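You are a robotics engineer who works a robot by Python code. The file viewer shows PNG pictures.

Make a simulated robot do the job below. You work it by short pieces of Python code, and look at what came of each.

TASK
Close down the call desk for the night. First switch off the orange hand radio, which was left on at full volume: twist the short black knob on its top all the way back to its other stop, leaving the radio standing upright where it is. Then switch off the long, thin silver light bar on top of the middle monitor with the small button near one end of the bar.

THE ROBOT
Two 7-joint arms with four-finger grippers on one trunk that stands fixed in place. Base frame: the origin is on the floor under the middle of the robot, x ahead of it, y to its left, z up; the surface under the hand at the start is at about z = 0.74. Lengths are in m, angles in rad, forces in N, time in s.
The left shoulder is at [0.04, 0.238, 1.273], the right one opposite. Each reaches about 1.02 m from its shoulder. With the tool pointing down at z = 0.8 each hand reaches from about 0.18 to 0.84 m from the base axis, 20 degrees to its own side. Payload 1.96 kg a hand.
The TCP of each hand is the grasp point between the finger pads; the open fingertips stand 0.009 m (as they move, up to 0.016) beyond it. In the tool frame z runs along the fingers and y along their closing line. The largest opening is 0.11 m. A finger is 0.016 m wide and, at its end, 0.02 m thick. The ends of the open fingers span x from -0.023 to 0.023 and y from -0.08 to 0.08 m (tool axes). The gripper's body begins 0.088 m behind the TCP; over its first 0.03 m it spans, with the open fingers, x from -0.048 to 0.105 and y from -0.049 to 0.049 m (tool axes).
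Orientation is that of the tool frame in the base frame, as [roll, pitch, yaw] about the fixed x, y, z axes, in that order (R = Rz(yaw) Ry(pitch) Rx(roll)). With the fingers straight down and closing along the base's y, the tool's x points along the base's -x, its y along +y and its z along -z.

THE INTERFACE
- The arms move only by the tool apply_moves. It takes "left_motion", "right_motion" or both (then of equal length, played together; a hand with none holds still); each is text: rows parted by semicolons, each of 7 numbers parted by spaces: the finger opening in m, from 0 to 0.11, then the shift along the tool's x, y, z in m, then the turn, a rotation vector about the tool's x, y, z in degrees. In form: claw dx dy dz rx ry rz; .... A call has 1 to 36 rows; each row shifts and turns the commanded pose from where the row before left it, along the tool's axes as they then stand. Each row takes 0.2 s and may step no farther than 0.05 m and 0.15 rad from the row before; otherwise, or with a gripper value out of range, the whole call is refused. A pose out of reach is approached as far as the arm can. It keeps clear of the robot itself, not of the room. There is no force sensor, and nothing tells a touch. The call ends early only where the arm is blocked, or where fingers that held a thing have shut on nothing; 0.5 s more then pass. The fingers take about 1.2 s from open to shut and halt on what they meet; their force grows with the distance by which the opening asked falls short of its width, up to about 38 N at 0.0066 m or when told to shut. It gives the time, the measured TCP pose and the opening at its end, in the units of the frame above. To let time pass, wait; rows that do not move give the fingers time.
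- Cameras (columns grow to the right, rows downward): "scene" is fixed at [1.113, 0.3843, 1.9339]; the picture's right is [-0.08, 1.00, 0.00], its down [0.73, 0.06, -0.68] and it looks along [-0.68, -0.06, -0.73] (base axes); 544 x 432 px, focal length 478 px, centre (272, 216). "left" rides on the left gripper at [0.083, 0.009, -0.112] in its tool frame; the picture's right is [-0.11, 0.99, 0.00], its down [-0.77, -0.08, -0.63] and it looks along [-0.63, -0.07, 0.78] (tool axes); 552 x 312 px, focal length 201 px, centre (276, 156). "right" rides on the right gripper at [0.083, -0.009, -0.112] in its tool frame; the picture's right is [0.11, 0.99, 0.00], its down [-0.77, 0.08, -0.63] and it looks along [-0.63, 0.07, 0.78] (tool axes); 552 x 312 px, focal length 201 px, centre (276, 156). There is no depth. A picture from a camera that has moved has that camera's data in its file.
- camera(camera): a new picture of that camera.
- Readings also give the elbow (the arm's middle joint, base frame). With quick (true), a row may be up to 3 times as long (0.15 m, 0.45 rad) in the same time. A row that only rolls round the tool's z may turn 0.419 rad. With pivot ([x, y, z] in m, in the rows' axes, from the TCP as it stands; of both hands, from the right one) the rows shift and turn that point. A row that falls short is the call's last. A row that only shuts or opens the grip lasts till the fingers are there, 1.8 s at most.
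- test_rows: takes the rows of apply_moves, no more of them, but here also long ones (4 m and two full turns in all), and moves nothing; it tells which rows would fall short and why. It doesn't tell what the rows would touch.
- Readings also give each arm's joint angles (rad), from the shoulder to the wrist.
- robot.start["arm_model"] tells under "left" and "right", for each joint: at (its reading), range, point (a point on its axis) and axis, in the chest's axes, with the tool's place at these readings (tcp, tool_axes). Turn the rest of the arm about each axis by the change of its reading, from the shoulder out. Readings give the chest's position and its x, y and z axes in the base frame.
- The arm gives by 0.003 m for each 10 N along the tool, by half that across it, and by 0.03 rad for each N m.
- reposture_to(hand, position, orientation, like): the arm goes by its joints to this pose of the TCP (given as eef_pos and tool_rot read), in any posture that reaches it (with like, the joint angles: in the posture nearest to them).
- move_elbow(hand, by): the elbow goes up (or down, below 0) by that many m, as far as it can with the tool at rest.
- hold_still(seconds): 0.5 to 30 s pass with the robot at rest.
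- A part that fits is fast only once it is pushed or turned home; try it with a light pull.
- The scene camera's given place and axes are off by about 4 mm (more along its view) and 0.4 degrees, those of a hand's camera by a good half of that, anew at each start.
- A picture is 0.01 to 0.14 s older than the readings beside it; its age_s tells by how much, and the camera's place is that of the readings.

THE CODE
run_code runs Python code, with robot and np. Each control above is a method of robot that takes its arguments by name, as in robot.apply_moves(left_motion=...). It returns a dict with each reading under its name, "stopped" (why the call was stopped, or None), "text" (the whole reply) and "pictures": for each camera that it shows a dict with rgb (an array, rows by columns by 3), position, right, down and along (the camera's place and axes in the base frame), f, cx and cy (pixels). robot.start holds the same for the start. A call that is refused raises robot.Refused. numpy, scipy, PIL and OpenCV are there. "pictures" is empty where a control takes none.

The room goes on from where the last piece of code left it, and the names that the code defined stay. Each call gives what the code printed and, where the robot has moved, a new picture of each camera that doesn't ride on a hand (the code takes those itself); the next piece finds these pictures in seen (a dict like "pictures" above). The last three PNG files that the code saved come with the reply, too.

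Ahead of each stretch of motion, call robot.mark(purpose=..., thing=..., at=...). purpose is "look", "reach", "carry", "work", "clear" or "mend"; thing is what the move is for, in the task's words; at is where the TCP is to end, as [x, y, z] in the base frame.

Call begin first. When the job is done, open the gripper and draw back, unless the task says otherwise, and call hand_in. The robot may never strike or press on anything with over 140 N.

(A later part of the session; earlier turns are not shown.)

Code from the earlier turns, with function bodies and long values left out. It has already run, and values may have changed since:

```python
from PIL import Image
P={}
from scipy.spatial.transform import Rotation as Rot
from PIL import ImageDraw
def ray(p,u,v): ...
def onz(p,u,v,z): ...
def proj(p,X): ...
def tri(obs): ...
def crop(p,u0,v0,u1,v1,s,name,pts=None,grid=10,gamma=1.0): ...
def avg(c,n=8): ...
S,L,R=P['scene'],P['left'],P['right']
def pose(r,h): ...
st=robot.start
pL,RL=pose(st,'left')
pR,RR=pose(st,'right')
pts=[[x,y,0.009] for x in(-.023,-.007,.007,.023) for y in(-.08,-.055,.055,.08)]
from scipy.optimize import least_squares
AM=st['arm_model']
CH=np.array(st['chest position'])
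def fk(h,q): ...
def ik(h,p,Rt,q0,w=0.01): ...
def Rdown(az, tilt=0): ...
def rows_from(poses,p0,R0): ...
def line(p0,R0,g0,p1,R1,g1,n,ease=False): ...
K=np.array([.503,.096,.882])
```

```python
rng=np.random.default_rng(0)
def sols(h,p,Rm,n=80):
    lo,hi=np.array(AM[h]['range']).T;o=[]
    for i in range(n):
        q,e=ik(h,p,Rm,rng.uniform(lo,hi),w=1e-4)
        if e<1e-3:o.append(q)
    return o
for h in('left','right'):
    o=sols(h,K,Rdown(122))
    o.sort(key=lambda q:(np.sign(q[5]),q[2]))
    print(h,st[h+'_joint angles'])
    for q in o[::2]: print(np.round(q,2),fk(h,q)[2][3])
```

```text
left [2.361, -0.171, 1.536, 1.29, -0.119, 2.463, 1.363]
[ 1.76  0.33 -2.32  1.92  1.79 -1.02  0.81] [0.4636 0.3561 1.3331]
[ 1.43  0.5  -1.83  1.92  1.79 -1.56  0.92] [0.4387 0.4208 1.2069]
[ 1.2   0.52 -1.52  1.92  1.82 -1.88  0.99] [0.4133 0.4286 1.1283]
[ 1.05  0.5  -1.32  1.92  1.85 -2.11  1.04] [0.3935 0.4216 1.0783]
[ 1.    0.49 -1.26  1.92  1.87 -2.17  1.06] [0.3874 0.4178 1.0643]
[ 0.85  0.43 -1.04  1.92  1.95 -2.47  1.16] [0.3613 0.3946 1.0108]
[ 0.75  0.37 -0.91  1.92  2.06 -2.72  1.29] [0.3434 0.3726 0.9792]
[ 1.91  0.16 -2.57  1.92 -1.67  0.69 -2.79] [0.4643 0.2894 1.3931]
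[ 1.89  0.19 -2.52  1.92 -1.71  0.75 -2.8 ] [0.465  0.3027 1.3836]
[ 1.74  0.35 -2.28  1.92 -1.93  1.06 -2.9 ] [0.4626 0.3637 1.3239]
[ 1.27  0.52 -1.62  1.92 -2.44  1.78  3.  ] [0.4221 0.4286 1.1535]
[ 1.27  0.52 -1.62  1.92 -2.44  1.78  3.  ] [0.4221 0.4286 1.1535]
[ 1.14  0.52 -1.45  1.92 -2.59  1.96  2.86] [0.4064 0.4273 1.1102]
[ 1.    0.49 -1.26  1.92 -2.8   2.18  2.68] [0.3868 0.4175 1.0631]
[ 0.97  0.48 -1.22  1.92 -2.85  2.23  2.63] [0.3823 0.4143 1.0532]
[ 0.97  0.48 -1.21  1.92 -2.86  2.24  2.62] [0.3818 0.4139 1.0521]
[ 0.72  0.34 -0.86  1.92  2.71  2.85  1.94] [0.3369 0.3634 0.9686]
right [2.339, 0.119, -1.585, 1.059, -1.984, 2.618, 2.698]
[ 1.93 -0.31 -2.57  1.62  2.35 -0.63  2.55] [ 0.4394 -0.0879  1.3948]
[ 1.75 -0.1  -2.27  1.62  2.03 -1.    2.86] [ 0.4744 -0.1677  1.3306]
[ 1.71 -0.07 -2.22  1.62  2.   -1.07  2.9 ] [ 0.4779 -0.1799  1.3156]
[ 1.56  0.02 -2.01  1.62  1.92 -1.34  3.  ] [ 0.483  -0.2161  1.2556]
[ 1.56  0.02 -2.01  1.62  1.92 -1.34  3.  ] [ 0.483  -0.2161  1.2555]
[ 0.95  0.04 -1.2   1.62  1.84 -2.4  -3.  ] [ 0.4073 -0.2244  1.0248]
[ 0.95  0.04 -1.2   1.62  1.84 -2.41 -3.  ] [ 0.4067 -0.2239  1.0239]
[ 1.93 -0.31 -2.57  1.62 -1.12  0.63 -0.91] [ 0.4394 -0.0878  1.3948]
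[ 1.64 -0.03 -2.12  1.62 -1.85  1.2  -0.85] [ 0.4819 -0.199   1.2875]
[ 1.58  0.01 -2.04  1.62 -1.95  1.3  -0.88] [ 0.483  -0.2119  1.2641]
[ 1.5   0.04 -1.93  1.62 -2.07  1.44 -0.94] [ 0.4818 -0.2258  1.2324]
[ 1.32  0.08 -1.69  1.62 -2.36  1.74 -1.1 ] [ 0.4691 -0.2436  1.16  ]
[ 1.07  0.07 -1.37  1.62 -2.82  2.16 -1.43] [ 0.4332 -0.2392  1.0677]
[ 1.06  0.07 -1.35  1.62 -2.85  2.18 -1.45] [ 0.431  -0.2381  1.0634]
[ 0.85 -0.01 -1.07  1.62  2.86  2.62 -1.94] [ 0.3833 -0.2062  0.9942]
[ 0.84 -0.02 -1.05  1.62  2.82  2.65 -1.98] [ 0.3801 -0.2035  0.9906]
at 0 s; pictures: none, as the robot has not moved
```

```python
print('mic',tri([(L,217,143),(R,310,169)]))
print('right monitor top corners',tri([(L,40,158),(R,186,168)]),tri([(L,246,186),(R,339,212)]))
XO=0.015
def tcp_for(K,az,z,xo=XO):
    Rm=Rdown(az);p=np.array([K[0],K[1],z])-Rm[:,0]*xo;return p,Rm
az0=np.degrees(np.arctan2(RR[1,0],RR[0,0]))%360
pH,RH=tcp_for(K,428,0.995)
N=29;path=[]
for i in range(1,N+1):
    s=i/N;s=0.8*s+0.2*(3*s*s-2*s**3)
    path.append((0.11+(0.04-0.11)*min(1,i/20),pR+(pH-pR)*s,Rdown(az0+(428-az0)*s)))
q=np.array(st['right_joint angles'])
for g,p,Rm in path[::2]:
    q,e=ik('right',p,Rm,q);print(p,np.round(q,2),round(e,3),fk('right',q)[2][3])
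ext=[(0.04,*tcp_for(K,428,.887))]+[(0.04,*tcp_for(K,a,.887)) for a in(455,482,510,538)]
print(robot.test_rows(right_motion=rows_from(path+ext,pR,RR))['text'])
```

```text
mic (array([0.8913, 0.3967, 0.9717]), [array([-0.,  0.]), array([ 0., -0.])])
right monitor top corners (array([ 0.9682, -0.0629,  1.1553]), [array([ 0.1, -0.2]), array([-0.1,  0.2])]) (array([0.915 , 0.5363, 1.1307]), [array([ 0. , -0.4]), array([-0.1,  0.3])])
[0.527  0.0027 1.4945] [ 2.31  0.13 -1.56  1.11 -1.97  2.58  2.66] 0.0 [ 0.3676 -0.2639  1.5721]
[0.5252 0.0076 1.4634] [ 2.25  0.15 -1.51  1.21 -1.95  2.5   2.56] 0.0 [ 0.383  -0.2748  1.5531]
[0.5232 0.013  1.43  ] [ 2.19  0.17 -1.48  1.31 -1.93  2.42  2.43] 0.0 [ 0.3975 -0.2832  1.5329]
[0.5211 0.0186 1.3947] [ 2.13  0.19 -1.47  1.4  -1.92  2.35  2.28] 0.0 [ 0.4111 -0.2893  1.512 ]
[0.5189 0.0244 1.3578] [ 2.08  0.2  -1.46  1.48 -1.9   2.27  2.1 ] 0.0 [ 0.4234 -0.2933  1.4907]
[0.5167 0.0305 1.3199] [ 2.02  0.2  -1.47  1.55 -1.9   2.19  1.91] 0.0 [ 0.4344 -0.2954  1.4693]
[0.5144 0.0366 1.2812] [ 1.97  0.2  -1.49  1.61 -1.9   2.12  1.7 ] 0.0 [ 0.4442 -0.2958  1.4481]
[0.5121 0.0428 1.2423] [ 1.92  0.2  -1.51  1.66 -1.9   2.04  1.49] 0.0 [ 0.4527 -0.2945  1.4275]
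[0.5098 0.049  1.2034] [ 1.88  0.19 -1.55  1.7  -1.91  1.97  1.26] 0.0 [ 0.4599 -0.2917  1.4075]
[0.5075 0.0551 1.165 ] [ 1.84  0.18 -1.59  1.73 -1.92  1.89  1.03] 0.0 [ 0.4661 -0.2875  1.3884]
[0.5053 0.061  1.1276] [ 1.8   0.17 -1.64  1.75 -1.93  1.82  0.81] 0.0 [ 0.4711 -0.282   1.3702]
[0.5031 0.0668 1.0915] [ 1.76  0.16 -1.68  1.76 -1.94  1.75  0.59] 0.0 [ 0.4752 -0.2755  1.353 ]
[0.5011 0.0722 1.057 ] [ 1.73  0.14 -1.73  1.76 -1.96  1.69  0.37] 0.0 [ 0.4784 -0.2681  1.3369]
[0.4991 0.0774 1.0248] [ 1.7   0.12 -1.78  1.76 -1.97  1.62  0.17] 0.0 [ 0.4808 -0.2601  1.3219]
[0.4974 0.0821 0.995 ] [ 1.67  0.1  -1.82  1.74 -1.98  1.57 -0.02] 0.0 [ 0.4824 -0.2519  1.308 ]
every row is in reach
at 0 s; pictures: scene
```

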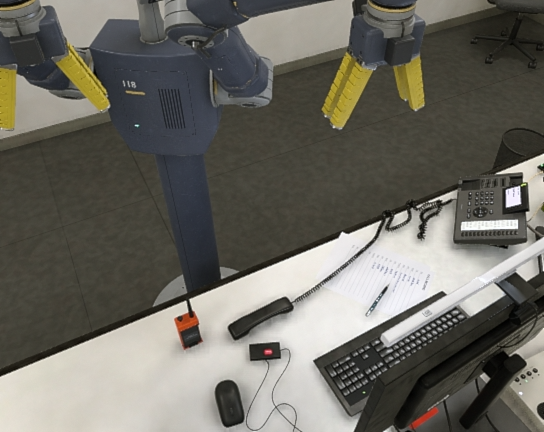

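```python
CMD={'left':[0.11,pL.copy(),RL.copy()],'right':[0.11,pR.copy(),RR.copy()]}
def go(h,poses,**kw):
    global last
    r=robot.apply_moves(**{h+'_motion':rows_from(poses,CMD[h][1],CMD[h][2])},**kw)
    CMD[h]=list(poses[-1]);last=r
    p,Rm=pose(r,h)
    print('t',r['time'],'stopped',r['stopped'],'pos',p,'err mm',(p-CMD[h][1])*1000,'rot err deg',Rot.from_matrix(Rm@CMD[h][2].T).as_rotvec(degrees=True),'gap',r[h+'_finger_gap'],'q',r[h+'_joint angles'])
    return r
def snap(h,n=4):
    p=avg(h,n);p['tcp'],p['R']=pose(last,h);p['gap']=last[h+'_finger_gap'];return p
robot.mark(purpose='reach',thing='short black knob on the orange hand radio',at=[0.497,0.082,0.887])
r=go('right',path[:22]);V1=snap('right')
if not r['stopped']:
    r=go('right',path[22:]);V2=snap('right')
print(r['text'])
crop(V1,0,0,552,312,3,'a.png',[proj(V1,K)],grid=20)
crop(V2,0,0,552,312,3,'b.png',[proj(V2,K)],grid=20)
```

```text
t 4.9 stopped None pos [0.5021 0.0631 1.1092] err mm [-2.0695 -0.8209 -0.1323] rot err deg [-0.0402  0.2282 -0.0591] gap 0.0408 q [1.782, 0.166, -1.665, 1.761, -1.925, 1.78, 0.7]
t 6.8 stopped None pos [0.4971 0.0834 0.9957] err mm [-0.2809  1.3078  0.7   ] rot err deg [0.1935 0.0204 0.1248] gap 0.0408 q [1.674, 0.101, -1.831, 1.749, -1.969, 1.555, -0.019]
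time: 6.8
left_eef_pos: [0.4683, 0.4888, 1.4954]
left_tool_rot: [-3.14, 0.003, -2.7]
left_finger_gap: 0.11
left_joint angles: [2.361, -0.171, 1.536, 1.29, -0.119, 2.463, 1.363]
left_elbow: [0.3499, 0.1947, 1.5838]
right_eef_pos: [0.4971, 0.0834, 0.9957]
right_tool_rot: [-3.14, -0.003, 1.189]
right_finger_gap: 0.0408
right_joint angles: [1.674, 0.101, -1.831, 1.749, -1.969, 1.555, -0.019]
right_elbow: [0.4825, -0.2505, 1.3107]
right joints allow a turn about the tool's z of: [3.491, -2.967]
chest position: [0.0001, -0.0008, 1.2736]
chest axes: [[1.0, 0.0, 0.0], [0.0, 1.0, 0.0], [0.0, 0.0, 1.0]]
at 7 s; pictures: scene, a.png, b.png
```

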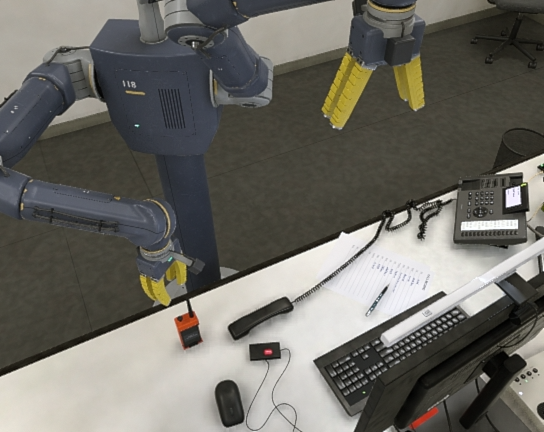

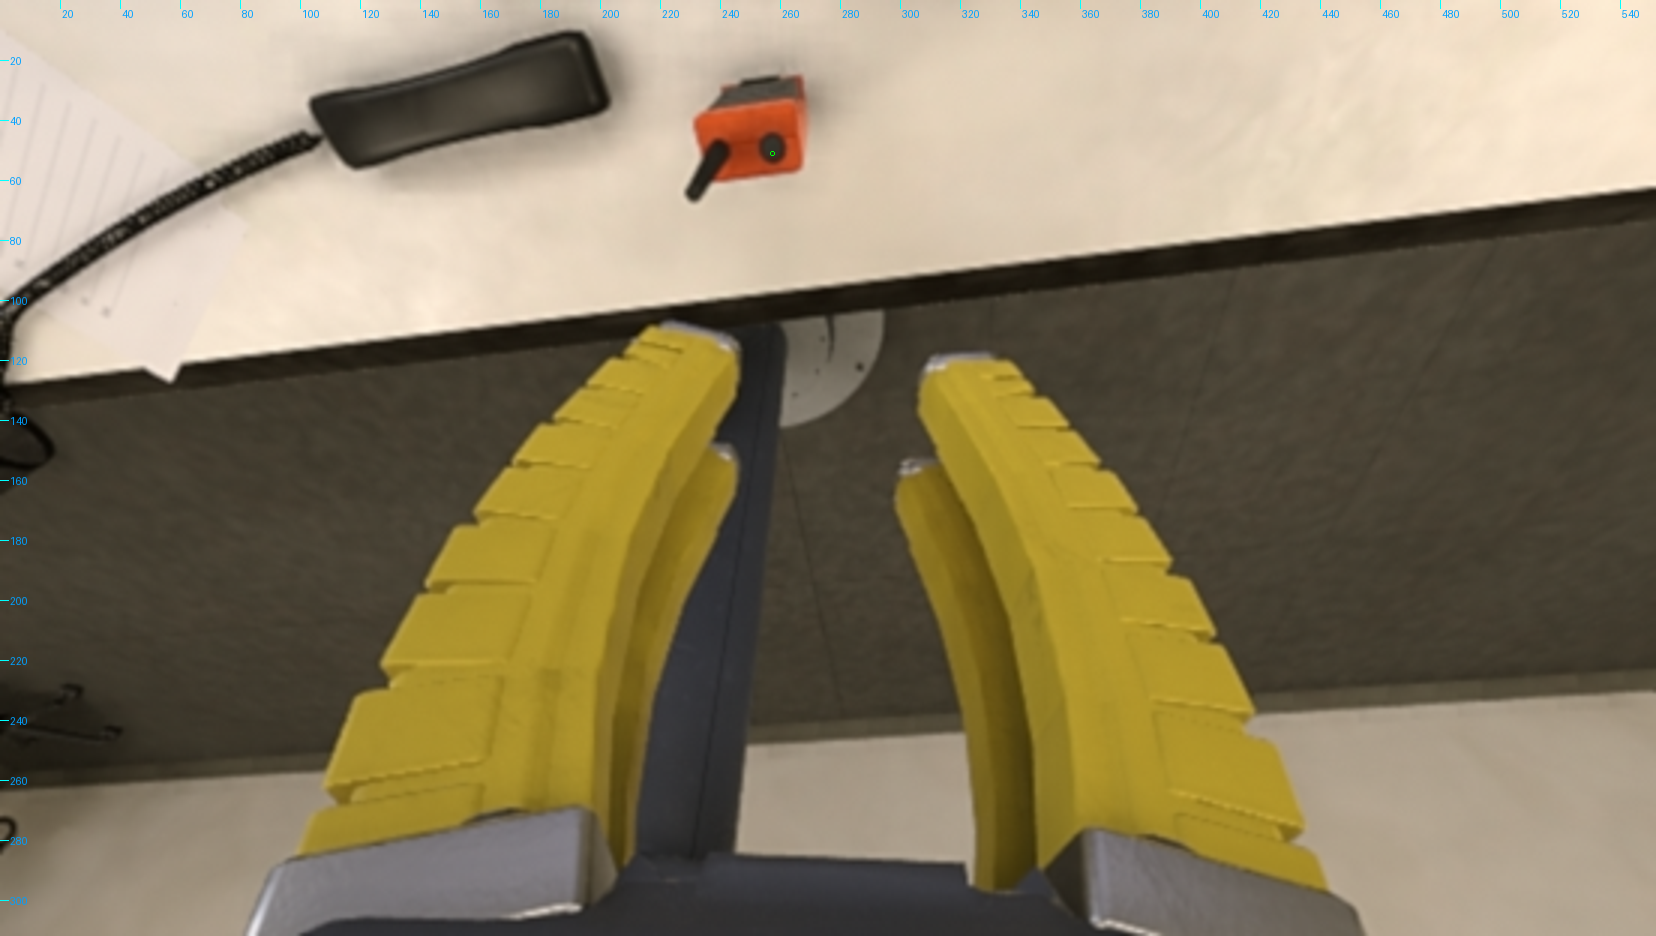

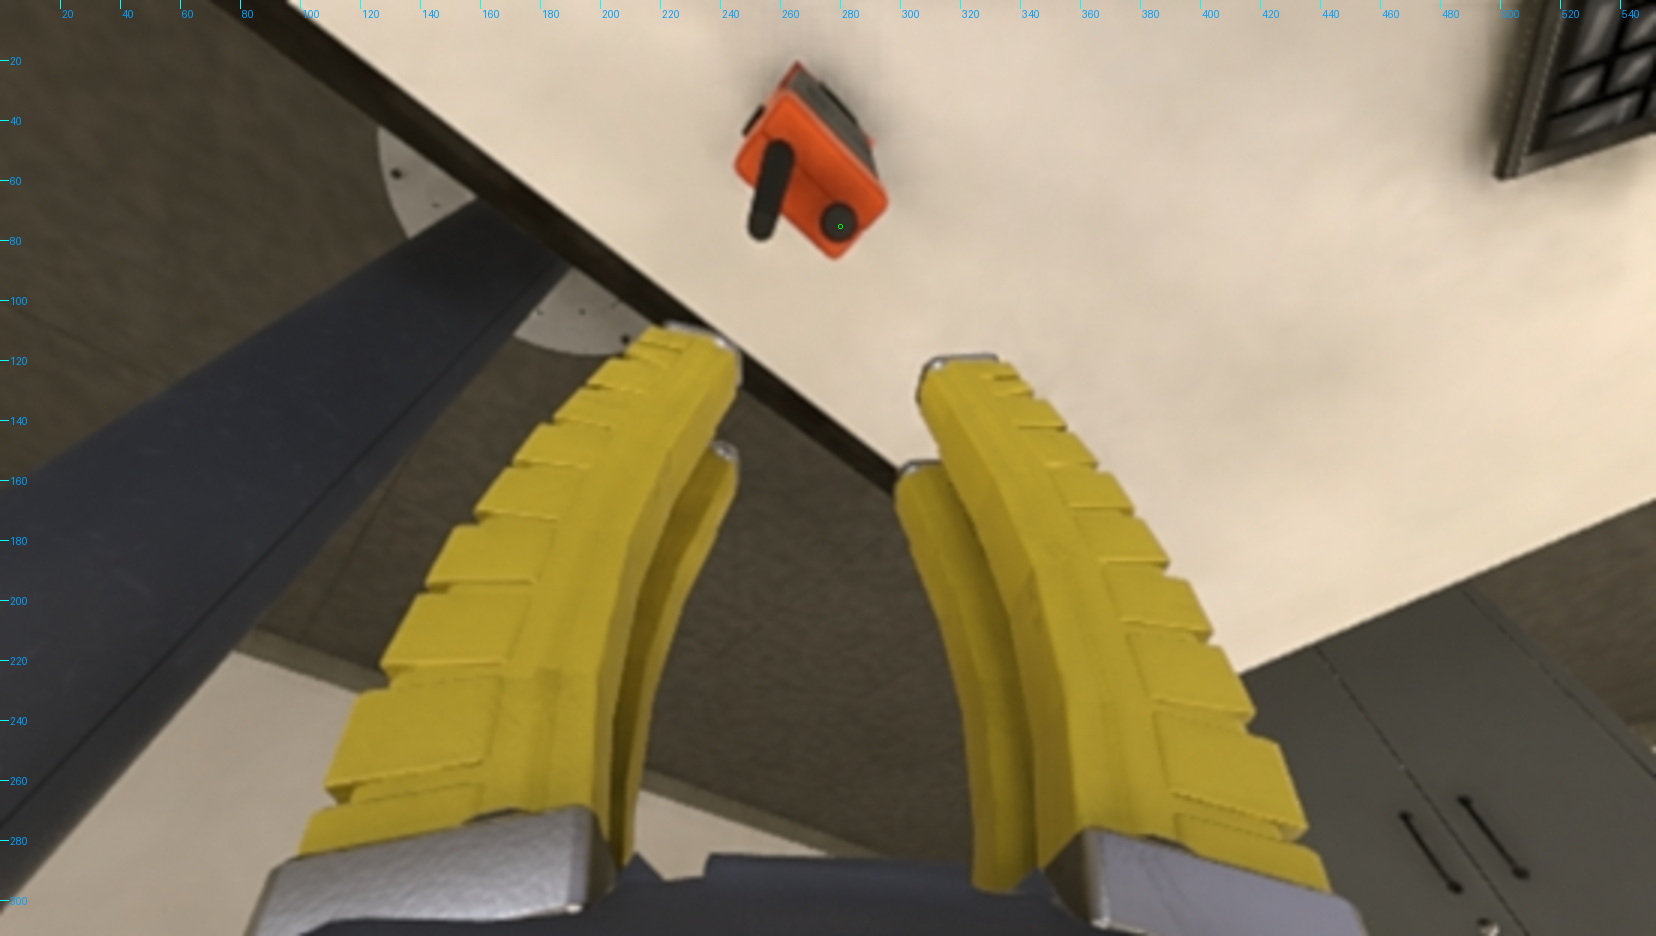

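```python
V2=snap('right',12)
crop(V1,220,18,280,72,16,'a.png',grid=5,gamma=.65)
crop(V2,235,15,305,92,14,'b.png',grid=5,gamma=.65)
pts=[[x,y,z] for x in(-.023,-.007,.007,.023) for y in(-.0204,.0204) for z in (0,0.016)]
crop(V2,200,95,345,185,9,'c.png',[proj(V2,V2['tcp']+V2['R']@np.array(q)) for q in pts])
```

```text
at 7 s; pictures: a.png, b.png, c.png
```

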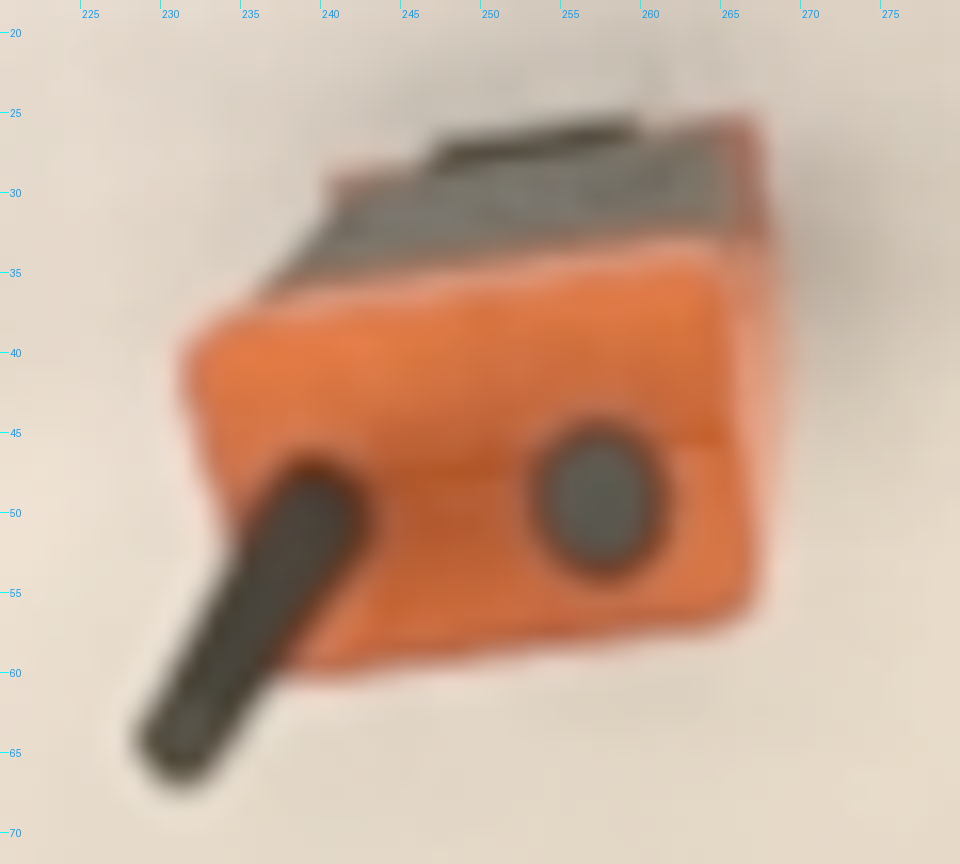

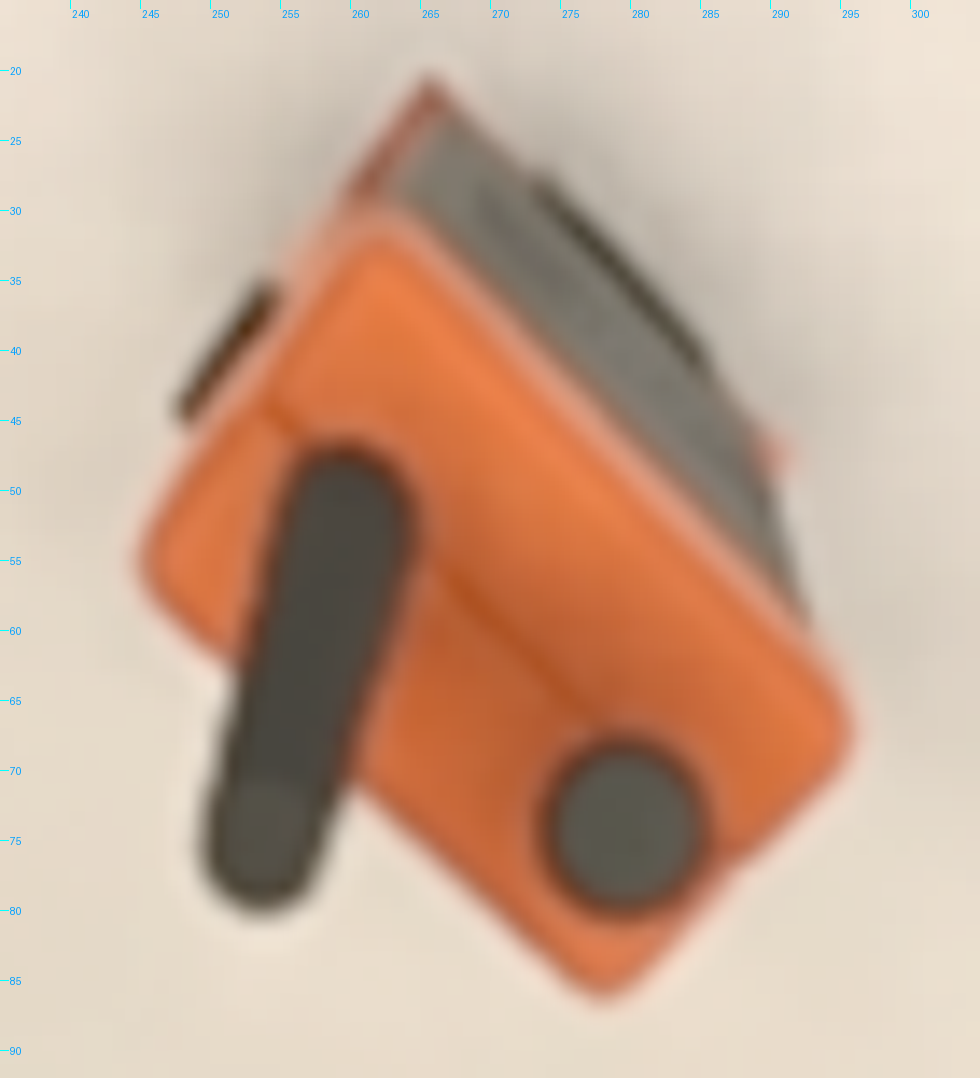

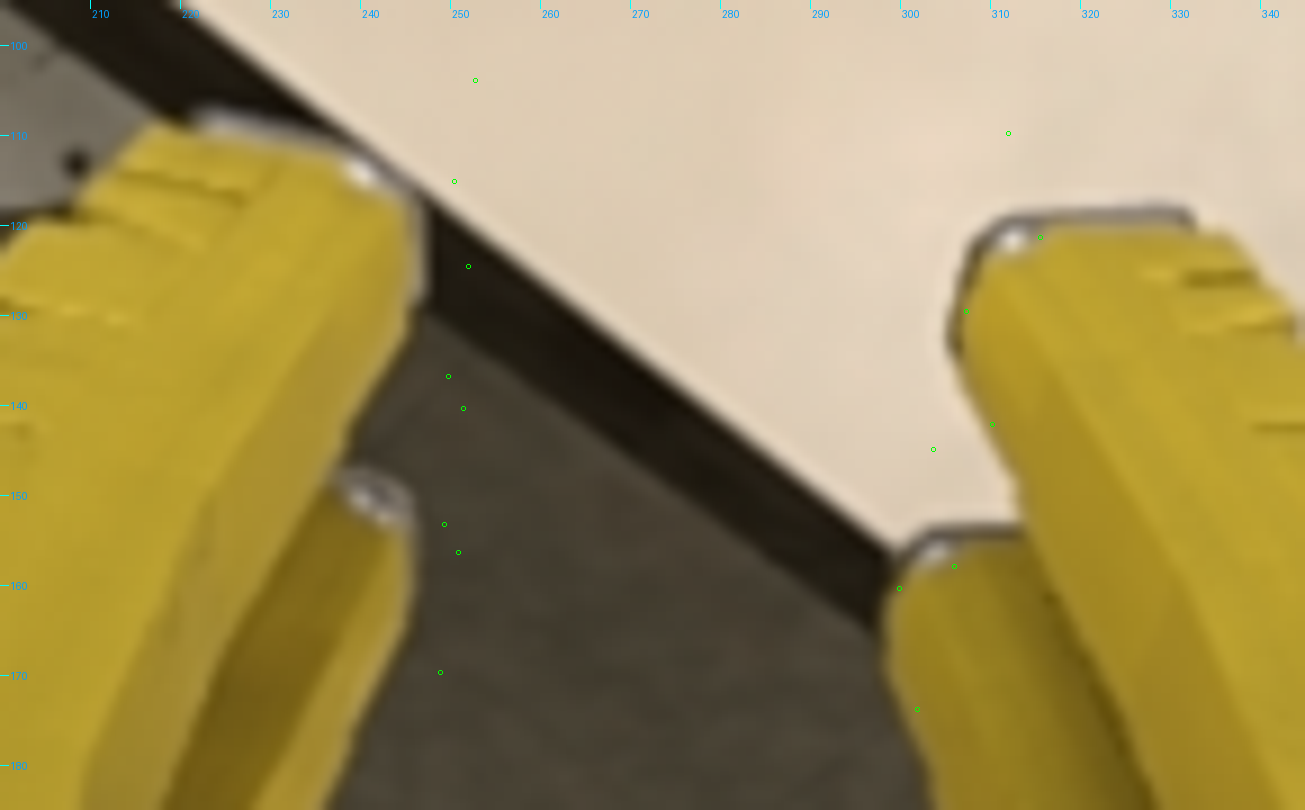

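```python
S2=avg('scene',10)
pts=[[x,y,z] for x in(-.023,.023) for y in(-.0204,.0204) for z in (0,0.016)]
crop(S2,130,250,210,320,14,'a.png',[proj(S2,V2['tcp']+V2['R']@np.array(q)) for q in pts])
def sheet(items,name,hw=10,s=12,cols=6,gamma=.8):
    n=len(items);W=2*hw*s;im=Image.new('RGB',(W*cols,W*((n+cols-1)//cols)))
    for i,(lab,p,u,v) in enumerate(items):
        u=int(round(u));v=int(round(v))
        crop(p,u-hw,v-hw,u+hw,v+hw,s,'/tmp/t.jpg',grid=5,gamma=gamma);t=Image.open('/tmp/t.jpg')
        d=ImageDraw.Draw(t);d.text((W-90,W-14),lab,fill=(255,0,255));d.rectangle([0,0,W-1,W-1],outline=(255,255,255))
        im.paste(t,((i%cols)*W,(i//cols)*W))
    im.save(name)
views={'S':S,'L':L,'R':R,'V1':V1,'V2':V2}
lm={'kbA':onz(S,313.3,360.7,.748),'paper':onz(S,342.7,232,.741),'pen':onz(S,366.5,316,.745),'kbLED':onz(S,364,392.5,.765),'red':np.array([.52,.319,.77]),'kbB':onz(S,442.5,290.7,.748),'bolt':onz(S,183,287.5,.03)}
it=[]
for k,X in lm.items():
    for vn,p in views.items():
        u,v=proj(p,X)
        if 2<u<p['rgb'].shape[1]-2 and 2<v<p['rgb'].shape[0]-2: it.append((k+' '+vn,p,u,v))
sheet(it,'b.png')
```

```text
at 7 s; pictures: a.png, b.png
```

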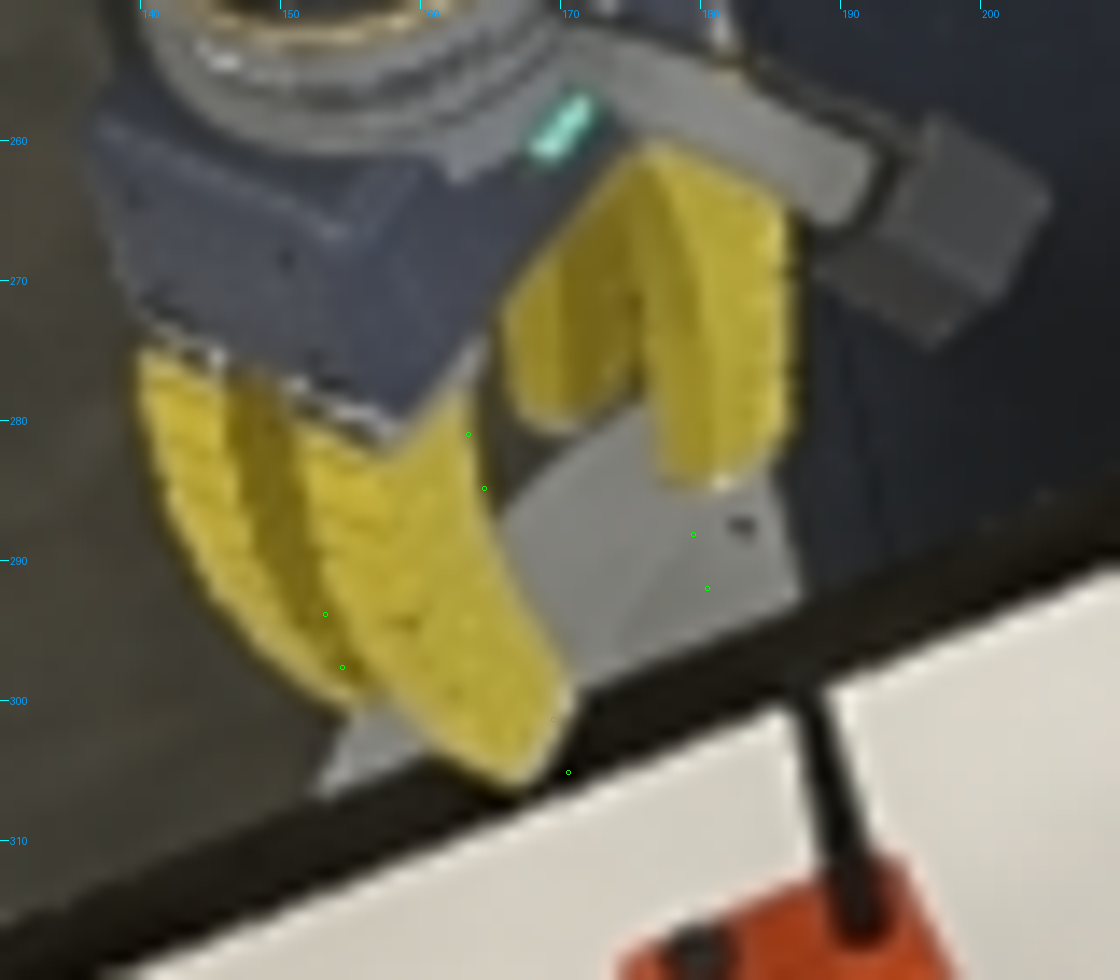

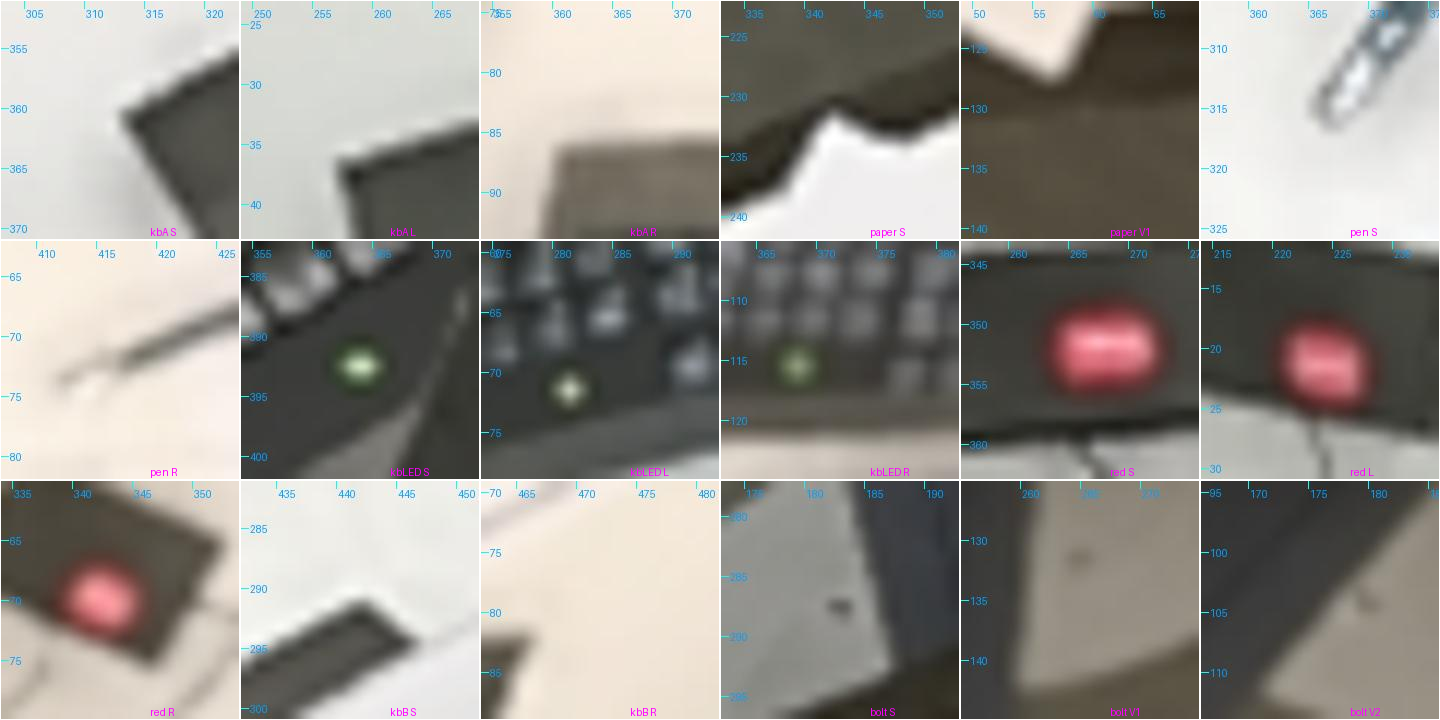

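```python
for p,(a,b) in((L,(pL,RL)),(R,(pR,RR))): p['tcp'],p['R']=a,b
camof={'S':'scene','L':'left','R':'right','V1':'right','V2':'right'}
OBS={
'kbA':{'S':(312.8,360.4),'L':(256.9,36.3),'R':(360.2,86.1)},
'paper':{'S':(342.3,231.0),'V1':(57.1,128.0)},
'kbLED':{'S':(364.0,392.4),'L':(281.5,71.4),'R':(368.5,115.5)},
'red':{'S':(268.2,352.0),'L':(224.5,21.5),'R':(342.5,70.0)},
'kbB':{'S':(442.3,290.7),'R':(466.8,81.8)},
'bolt':{'S':(183,287.6),'V1':(264.8,131.4),'V2':(180,104.1)},
'knob':{'S':(179.9,318.2),'R':(303.8,38.2),'V1':(257.6,49.9),'V2':(279.5,74.8)},
'anttop':{'S':(187.3,297.5),'R':(316.3,42.3),'V1':(231.2,64.3),'V2':(253.6,75.9)},
'antbase':{'S':(191.5,316),'R':(312.3,37.3),'V1':(239.6,50.3),'V2':(259.7,51.8)},
'c1':{'S':(174,318.5),'V1':(267.3,57.2),'V2':(278.2,87.5)},
'c2':{'S':(194.3,311),'R':(315.8,32.3),'V2':(243.8,55.7)},
'c3':{'S':(198,319.7),'V1':(230.7,39.7),'V2':(261.7,31.6)},
'c4':{'S':(177.5,327.3),'R':(299,42.7),'V2':(296.8,67.8)},
'button':{'S':(427,312.3),'L':(292.8,158)},
'be1':{'S':(381.8,333.3),'L':(257,163.5)},
'be2':{'S':(389.3,342.5),'L':(258.5,169.3)},
'mic':{'L':(217,143),'R':(310,169)},
'm1':{'L':(40,158),'R':(186,168)},
}
SYM=[('V2',(221.5,107),(332.3,118))]
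def corr(p,c):
    A=np.c_[p['right'],p['down'],p['along']];q=dict(p)
    q['position']=p['position']+A@c[:3];B=A@Rot.from_rotvec(c[3:]).as_matrix()
    q['right'],q['down'],q['along']=B.T;return q
CAL={k:np.zeros(6) for k in('scene','left','right')}
def ba():
    names=list(OBS);vn=[v for v in views if camof[v]!='scene']
    X0=[tri([(views[v],*uv) for v,uv in OBS[k].items()])[0] for k in names]
    def unpack(x):
        C={k:x[6*i:6*i+6] for i,k in enumerate(CAL)};n=18
        E={v:x[n+6*i:n+6*i+6] for i,v in enumerate(vn)};n+=6*len(vn)
        return C,E,x[n:n+3*len(names)].reshape(-1,3),x[n+3*len(names):].reshape(-1,3)
    def f(x):
        C,E,X,Y=unpack(x);W={v:corr(views[v],C[camof[v]]+E.get(v,0)) for v in views};o=[]
        for k,Xi in zip(names,X):
            for v,uv in OBS[k].items(): o+=list((proj(W[v],Xi)-uv)/0.4)
        for (v,a,b),y in zip(SYM,Y):
            p=corr(views[v],C[camof[v]])
            o+=list((proj(p,p['tcp']+p['R']@(y*[1,-1,1]))-a)/.6)+list((proj(p,p['tcp']+p['R']@y)-b)/.6)
        o+=list(C['scene']/[.004,.004,.006,.006,.006,.006])
        for k in('left','right'):o+=list(C[k]/[.002,.002,.003,.004,.004,.004])
        for v in vn:o+=list(E[v]/[.0004,.0004,.0004,.001,.001,.001])
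        return np.array(o)
    x0=np.r_[np.zeros(18+6*len(vn)),np.ravel(X0),np.tile([.02,.03,-.02],len(SYM))]
    s=least_squares(f,x0,x_scale=1e-3,loss='soft_l1',f_scale=2);C,E,X,Y=unpack(s.x)
    sd=unpack(np.sqrt(np.diag(np.linalg.pinv(s.jac.T@s.jac))))
    for k in C: CAL[k]=C[k];print(k,C[k]*1000,sd[0][k]*1000)
    W={v:corr(views[v],C[camof[v]]+E.get(v,0)) for v in views}
    for k,Xi,e in zip(names,X,sd[2]):print(k,Xi,np.round(e*1000,1),[list(np.round(proj(W[v],Xi)-uv,1).tolist()) for v,uv in OBS[k].items()])
    print('sym',Y);return dict(zip(names,X))
PT=ba()
crop(V2,150,240,400,312,6,'a.png')
```

```text
scene [-1.4027  2.2131  1.3409 -4.9732 -2.4253  1.8244] [2.4354 3.3189 3.8782 2.4672 2.2726 3.1302]
left [ 0.0499 -0.3804 -0.6398  1.3953  0.0541 -0.1971] [1.7184 1.7921 2.4427 2.6351 2.9786 2.8153]
right [ 1.9674  0.1569 -1.1601 -0.0721  1.7474 -0.0393] [0.8272 1.4554 1.9825 1.8968 2.0568 2.3894]
kbA [0.5299 0.4376 0.7509] [1.5 1.7 4.8] [[-0.0, 0.2], [-0.2, 0.1], [0.5, -0.2]]
paper [0.0684 0.5221 0.7494] [3.9 2.9 4.8] [[0.0, 0.2], [-0.0, 0.2]]
kbLED [0.6112 0.5655 0.7666] [1.7 2.2 4.9] [[-0.0, -0.0], [0.1, -0.2], [-0.2, 0.3]]
red [0.5212 0.3189 0.7621] [1.4 1.4 4.5] [[-0.0, 0.0], [0.0, -0.0], [0.0, 0.0]]
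kbB [0.2802 0.8109 0.7533] [3.  3.9 5.8] [[0.1, -0.1], [-0.2, -0.0]]
bolt [-0.0454 -0.1132  0.1828] [21.1  9.2 34.9] [[-0.1, 0.0], [-0.1, 0.1], [0.0, -0.1]]
knob [0.5044 0.0945 0.8747] [0.7 0.7 3.5] [[-0.1, -0.2], [-0.2, -0.1], [-0.0, -0.2], [-0.1, -0.1]]
anttop [0.4892 0.1202 0.9455] [0.7 0.7 3.1] [[0.0, 0.5], [-0.1, 0.1], [-0.2, 0.2], [0.0, 0.1]]
antbase [0.4889 0.1204 0.8618] [0.7 0.7 3.8] [[0.3, 0.0], [0.1, 0.2], [0.2, -0.0], [-0.0, 0.1]]
c1 [0.4978 0.0755 0.8593] [0.8 0.8 3.7] [[-0.1, -0.2], [0.1, -0.2], [-0.1, -0.0]]
c2 [0.47   0.1212 0.8579] [1.  0.8 4.3] [[-0.6, -0.5], [0.2, -0.5], [0.2, -0.4]]
c3 [0.497  0.1381 0.8605] [0.7 0.8 3.8] [[0.0, -0.1], [0.1, 0.0], [0.0, -0.1]]
c4 [0.5249 0.0925 0.8622] [0.7 0.8 3.6] [[0.5, 0.4], [0.1, 0.4], [-0.1, 0.3]]
button [0.6672 0.6034 1.2349] [1.9 2.2 2.7] [[-0.1, 0.0], [0.1, 0.1]]
be1 [0.7126 0.5257 1.2344] [1.9 1.8 2.6] [[0.2, -0.0], [-0.3, -0.1]]
be2 [0.729  0.5356 1.2359] [1.9 1.9 2.6] [[-0.1, 0.0], [0.2, 0.1]]
mic [0.8861 0.3968 0.9764] [3.4 2.3 4.9] [[-0.0, 0.1], [0.0, -0.1]]
m1 [ 0.9639 -0.0602  1.1579] [4.5 1.9 4.3] [[0.0, -0.1], [-0.0, 0.1]]
sym [[0.0147 0.0416 0.0242]]
at 7 s; pictures: a.png
```

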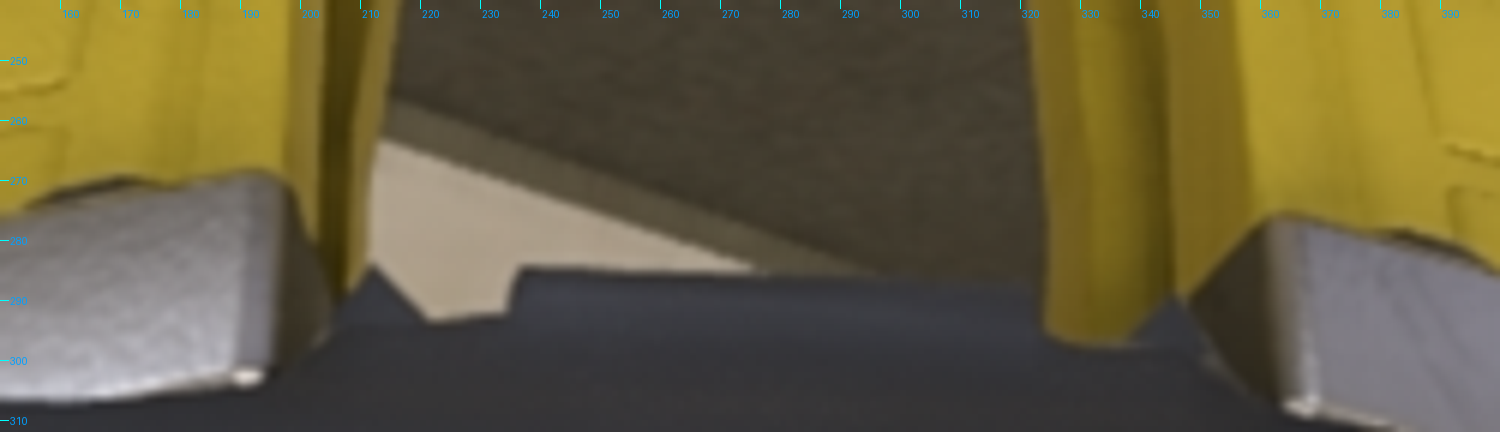

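```python
K=PT['knob'].copy();ANT=PT['antbase'].copy()
p1,R1=tcp_for(K,68,0.897)
c=CMD['right']
r=go('right',line(c[1],c[2],c[0],p1,R1,0.03,6,True));V3=snap('right',10);S3=avg('scene',10)
V3c=corr(V3,CAL['right'])
crop(V3,195,40,345,180,8,'a.png',[proj(V3c,PT[k]) for k in('knob','antbase','anttop','c1','c2','c3','c4')],gamma=.7)
pts=[[x,y,z] for x in(-.023,.023) for y in(-.015,.015) for z in (0,0.016)]
crop(S3,145,280,215,355,14,'b.png',[proj(corr(S3,CAL['scene']),V3['tcp']+V3['R']@np.array(q)) for q in pts])
crop(V3,0,0,552,312,2,'c.png',grid=20)
```

```text
t 8.5 stopped None pos [0.499  0.0807 0.8968] err mm [ 0.1734  0.1107 -0.2   ] rot err deg [-0.0614  0.3082  0.2389] gap 0.0321 q [1.518, 0.082, -1.908, 1.679, -2.084, 1.471, 0.005]
at 8 s; pictures: scene, a.png, b.png, c.png
```

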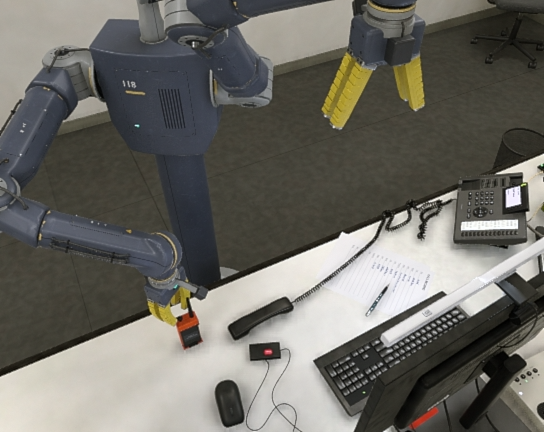

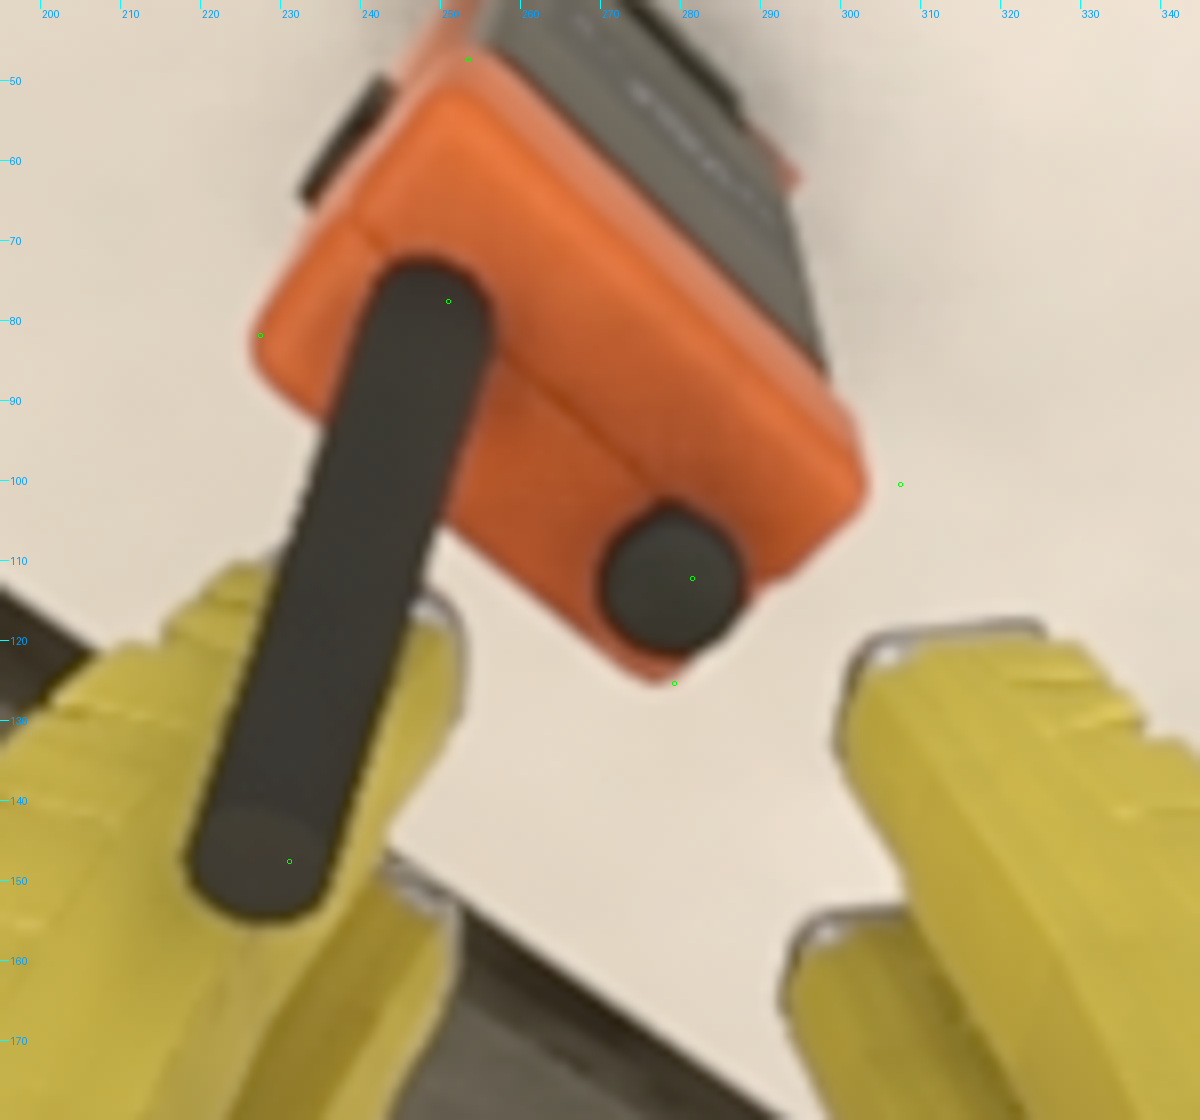

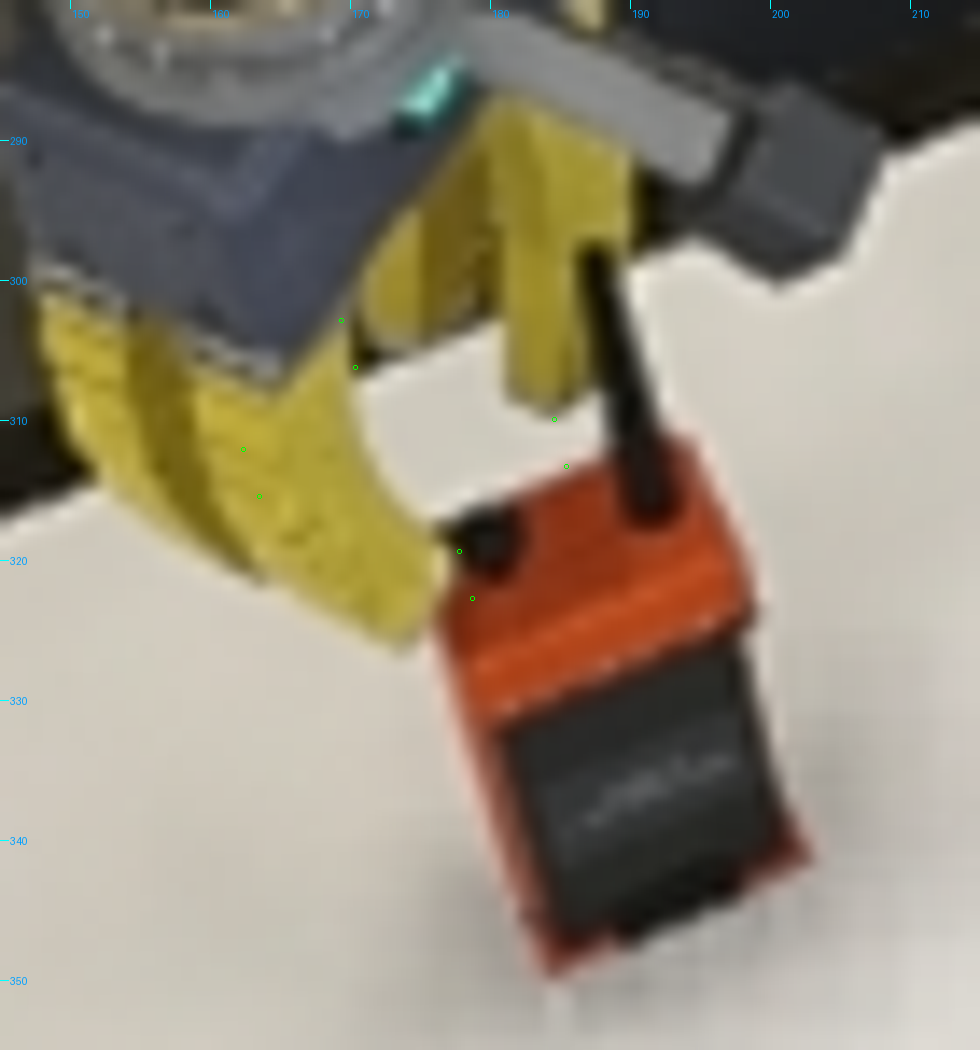

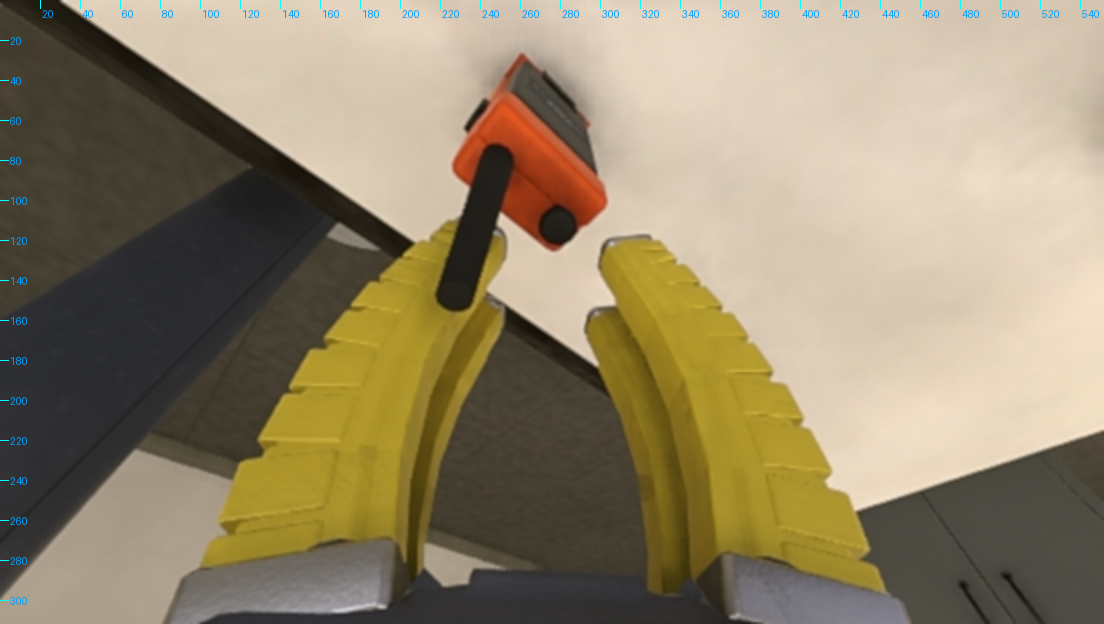

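```python
def avgf(c,n): return np.mean([robot.camera(camera=c)['pictures'][c]['rgb'].astype(float) for i in range(n)],0)
F=avgf('right',30)
def stretch(F,lo,hi):
    g=F@[.299,.587,.114];g=np.clip((g-lo)/(hi-lo),0,1)*255;return np.dstack([g]*3).astype(np.uint8)
print(F[108:118,276:282].mean((0,1)))
crop(stretch(F,15,50),262,95,296,129,28,'a.png',grid=5)
crop(F.astype(np.uint8),262,95,296,129,28,'b.png',grid=5,gamma=.6)
crop(stretch(S2['rgb'].astype(float),10,110),170,309,198,330,30,'c.png',grid=2)
```

```text
[32.6967 31.1833 24.8183]
at 8 s; pictures: a.png, b.png, c.png
```

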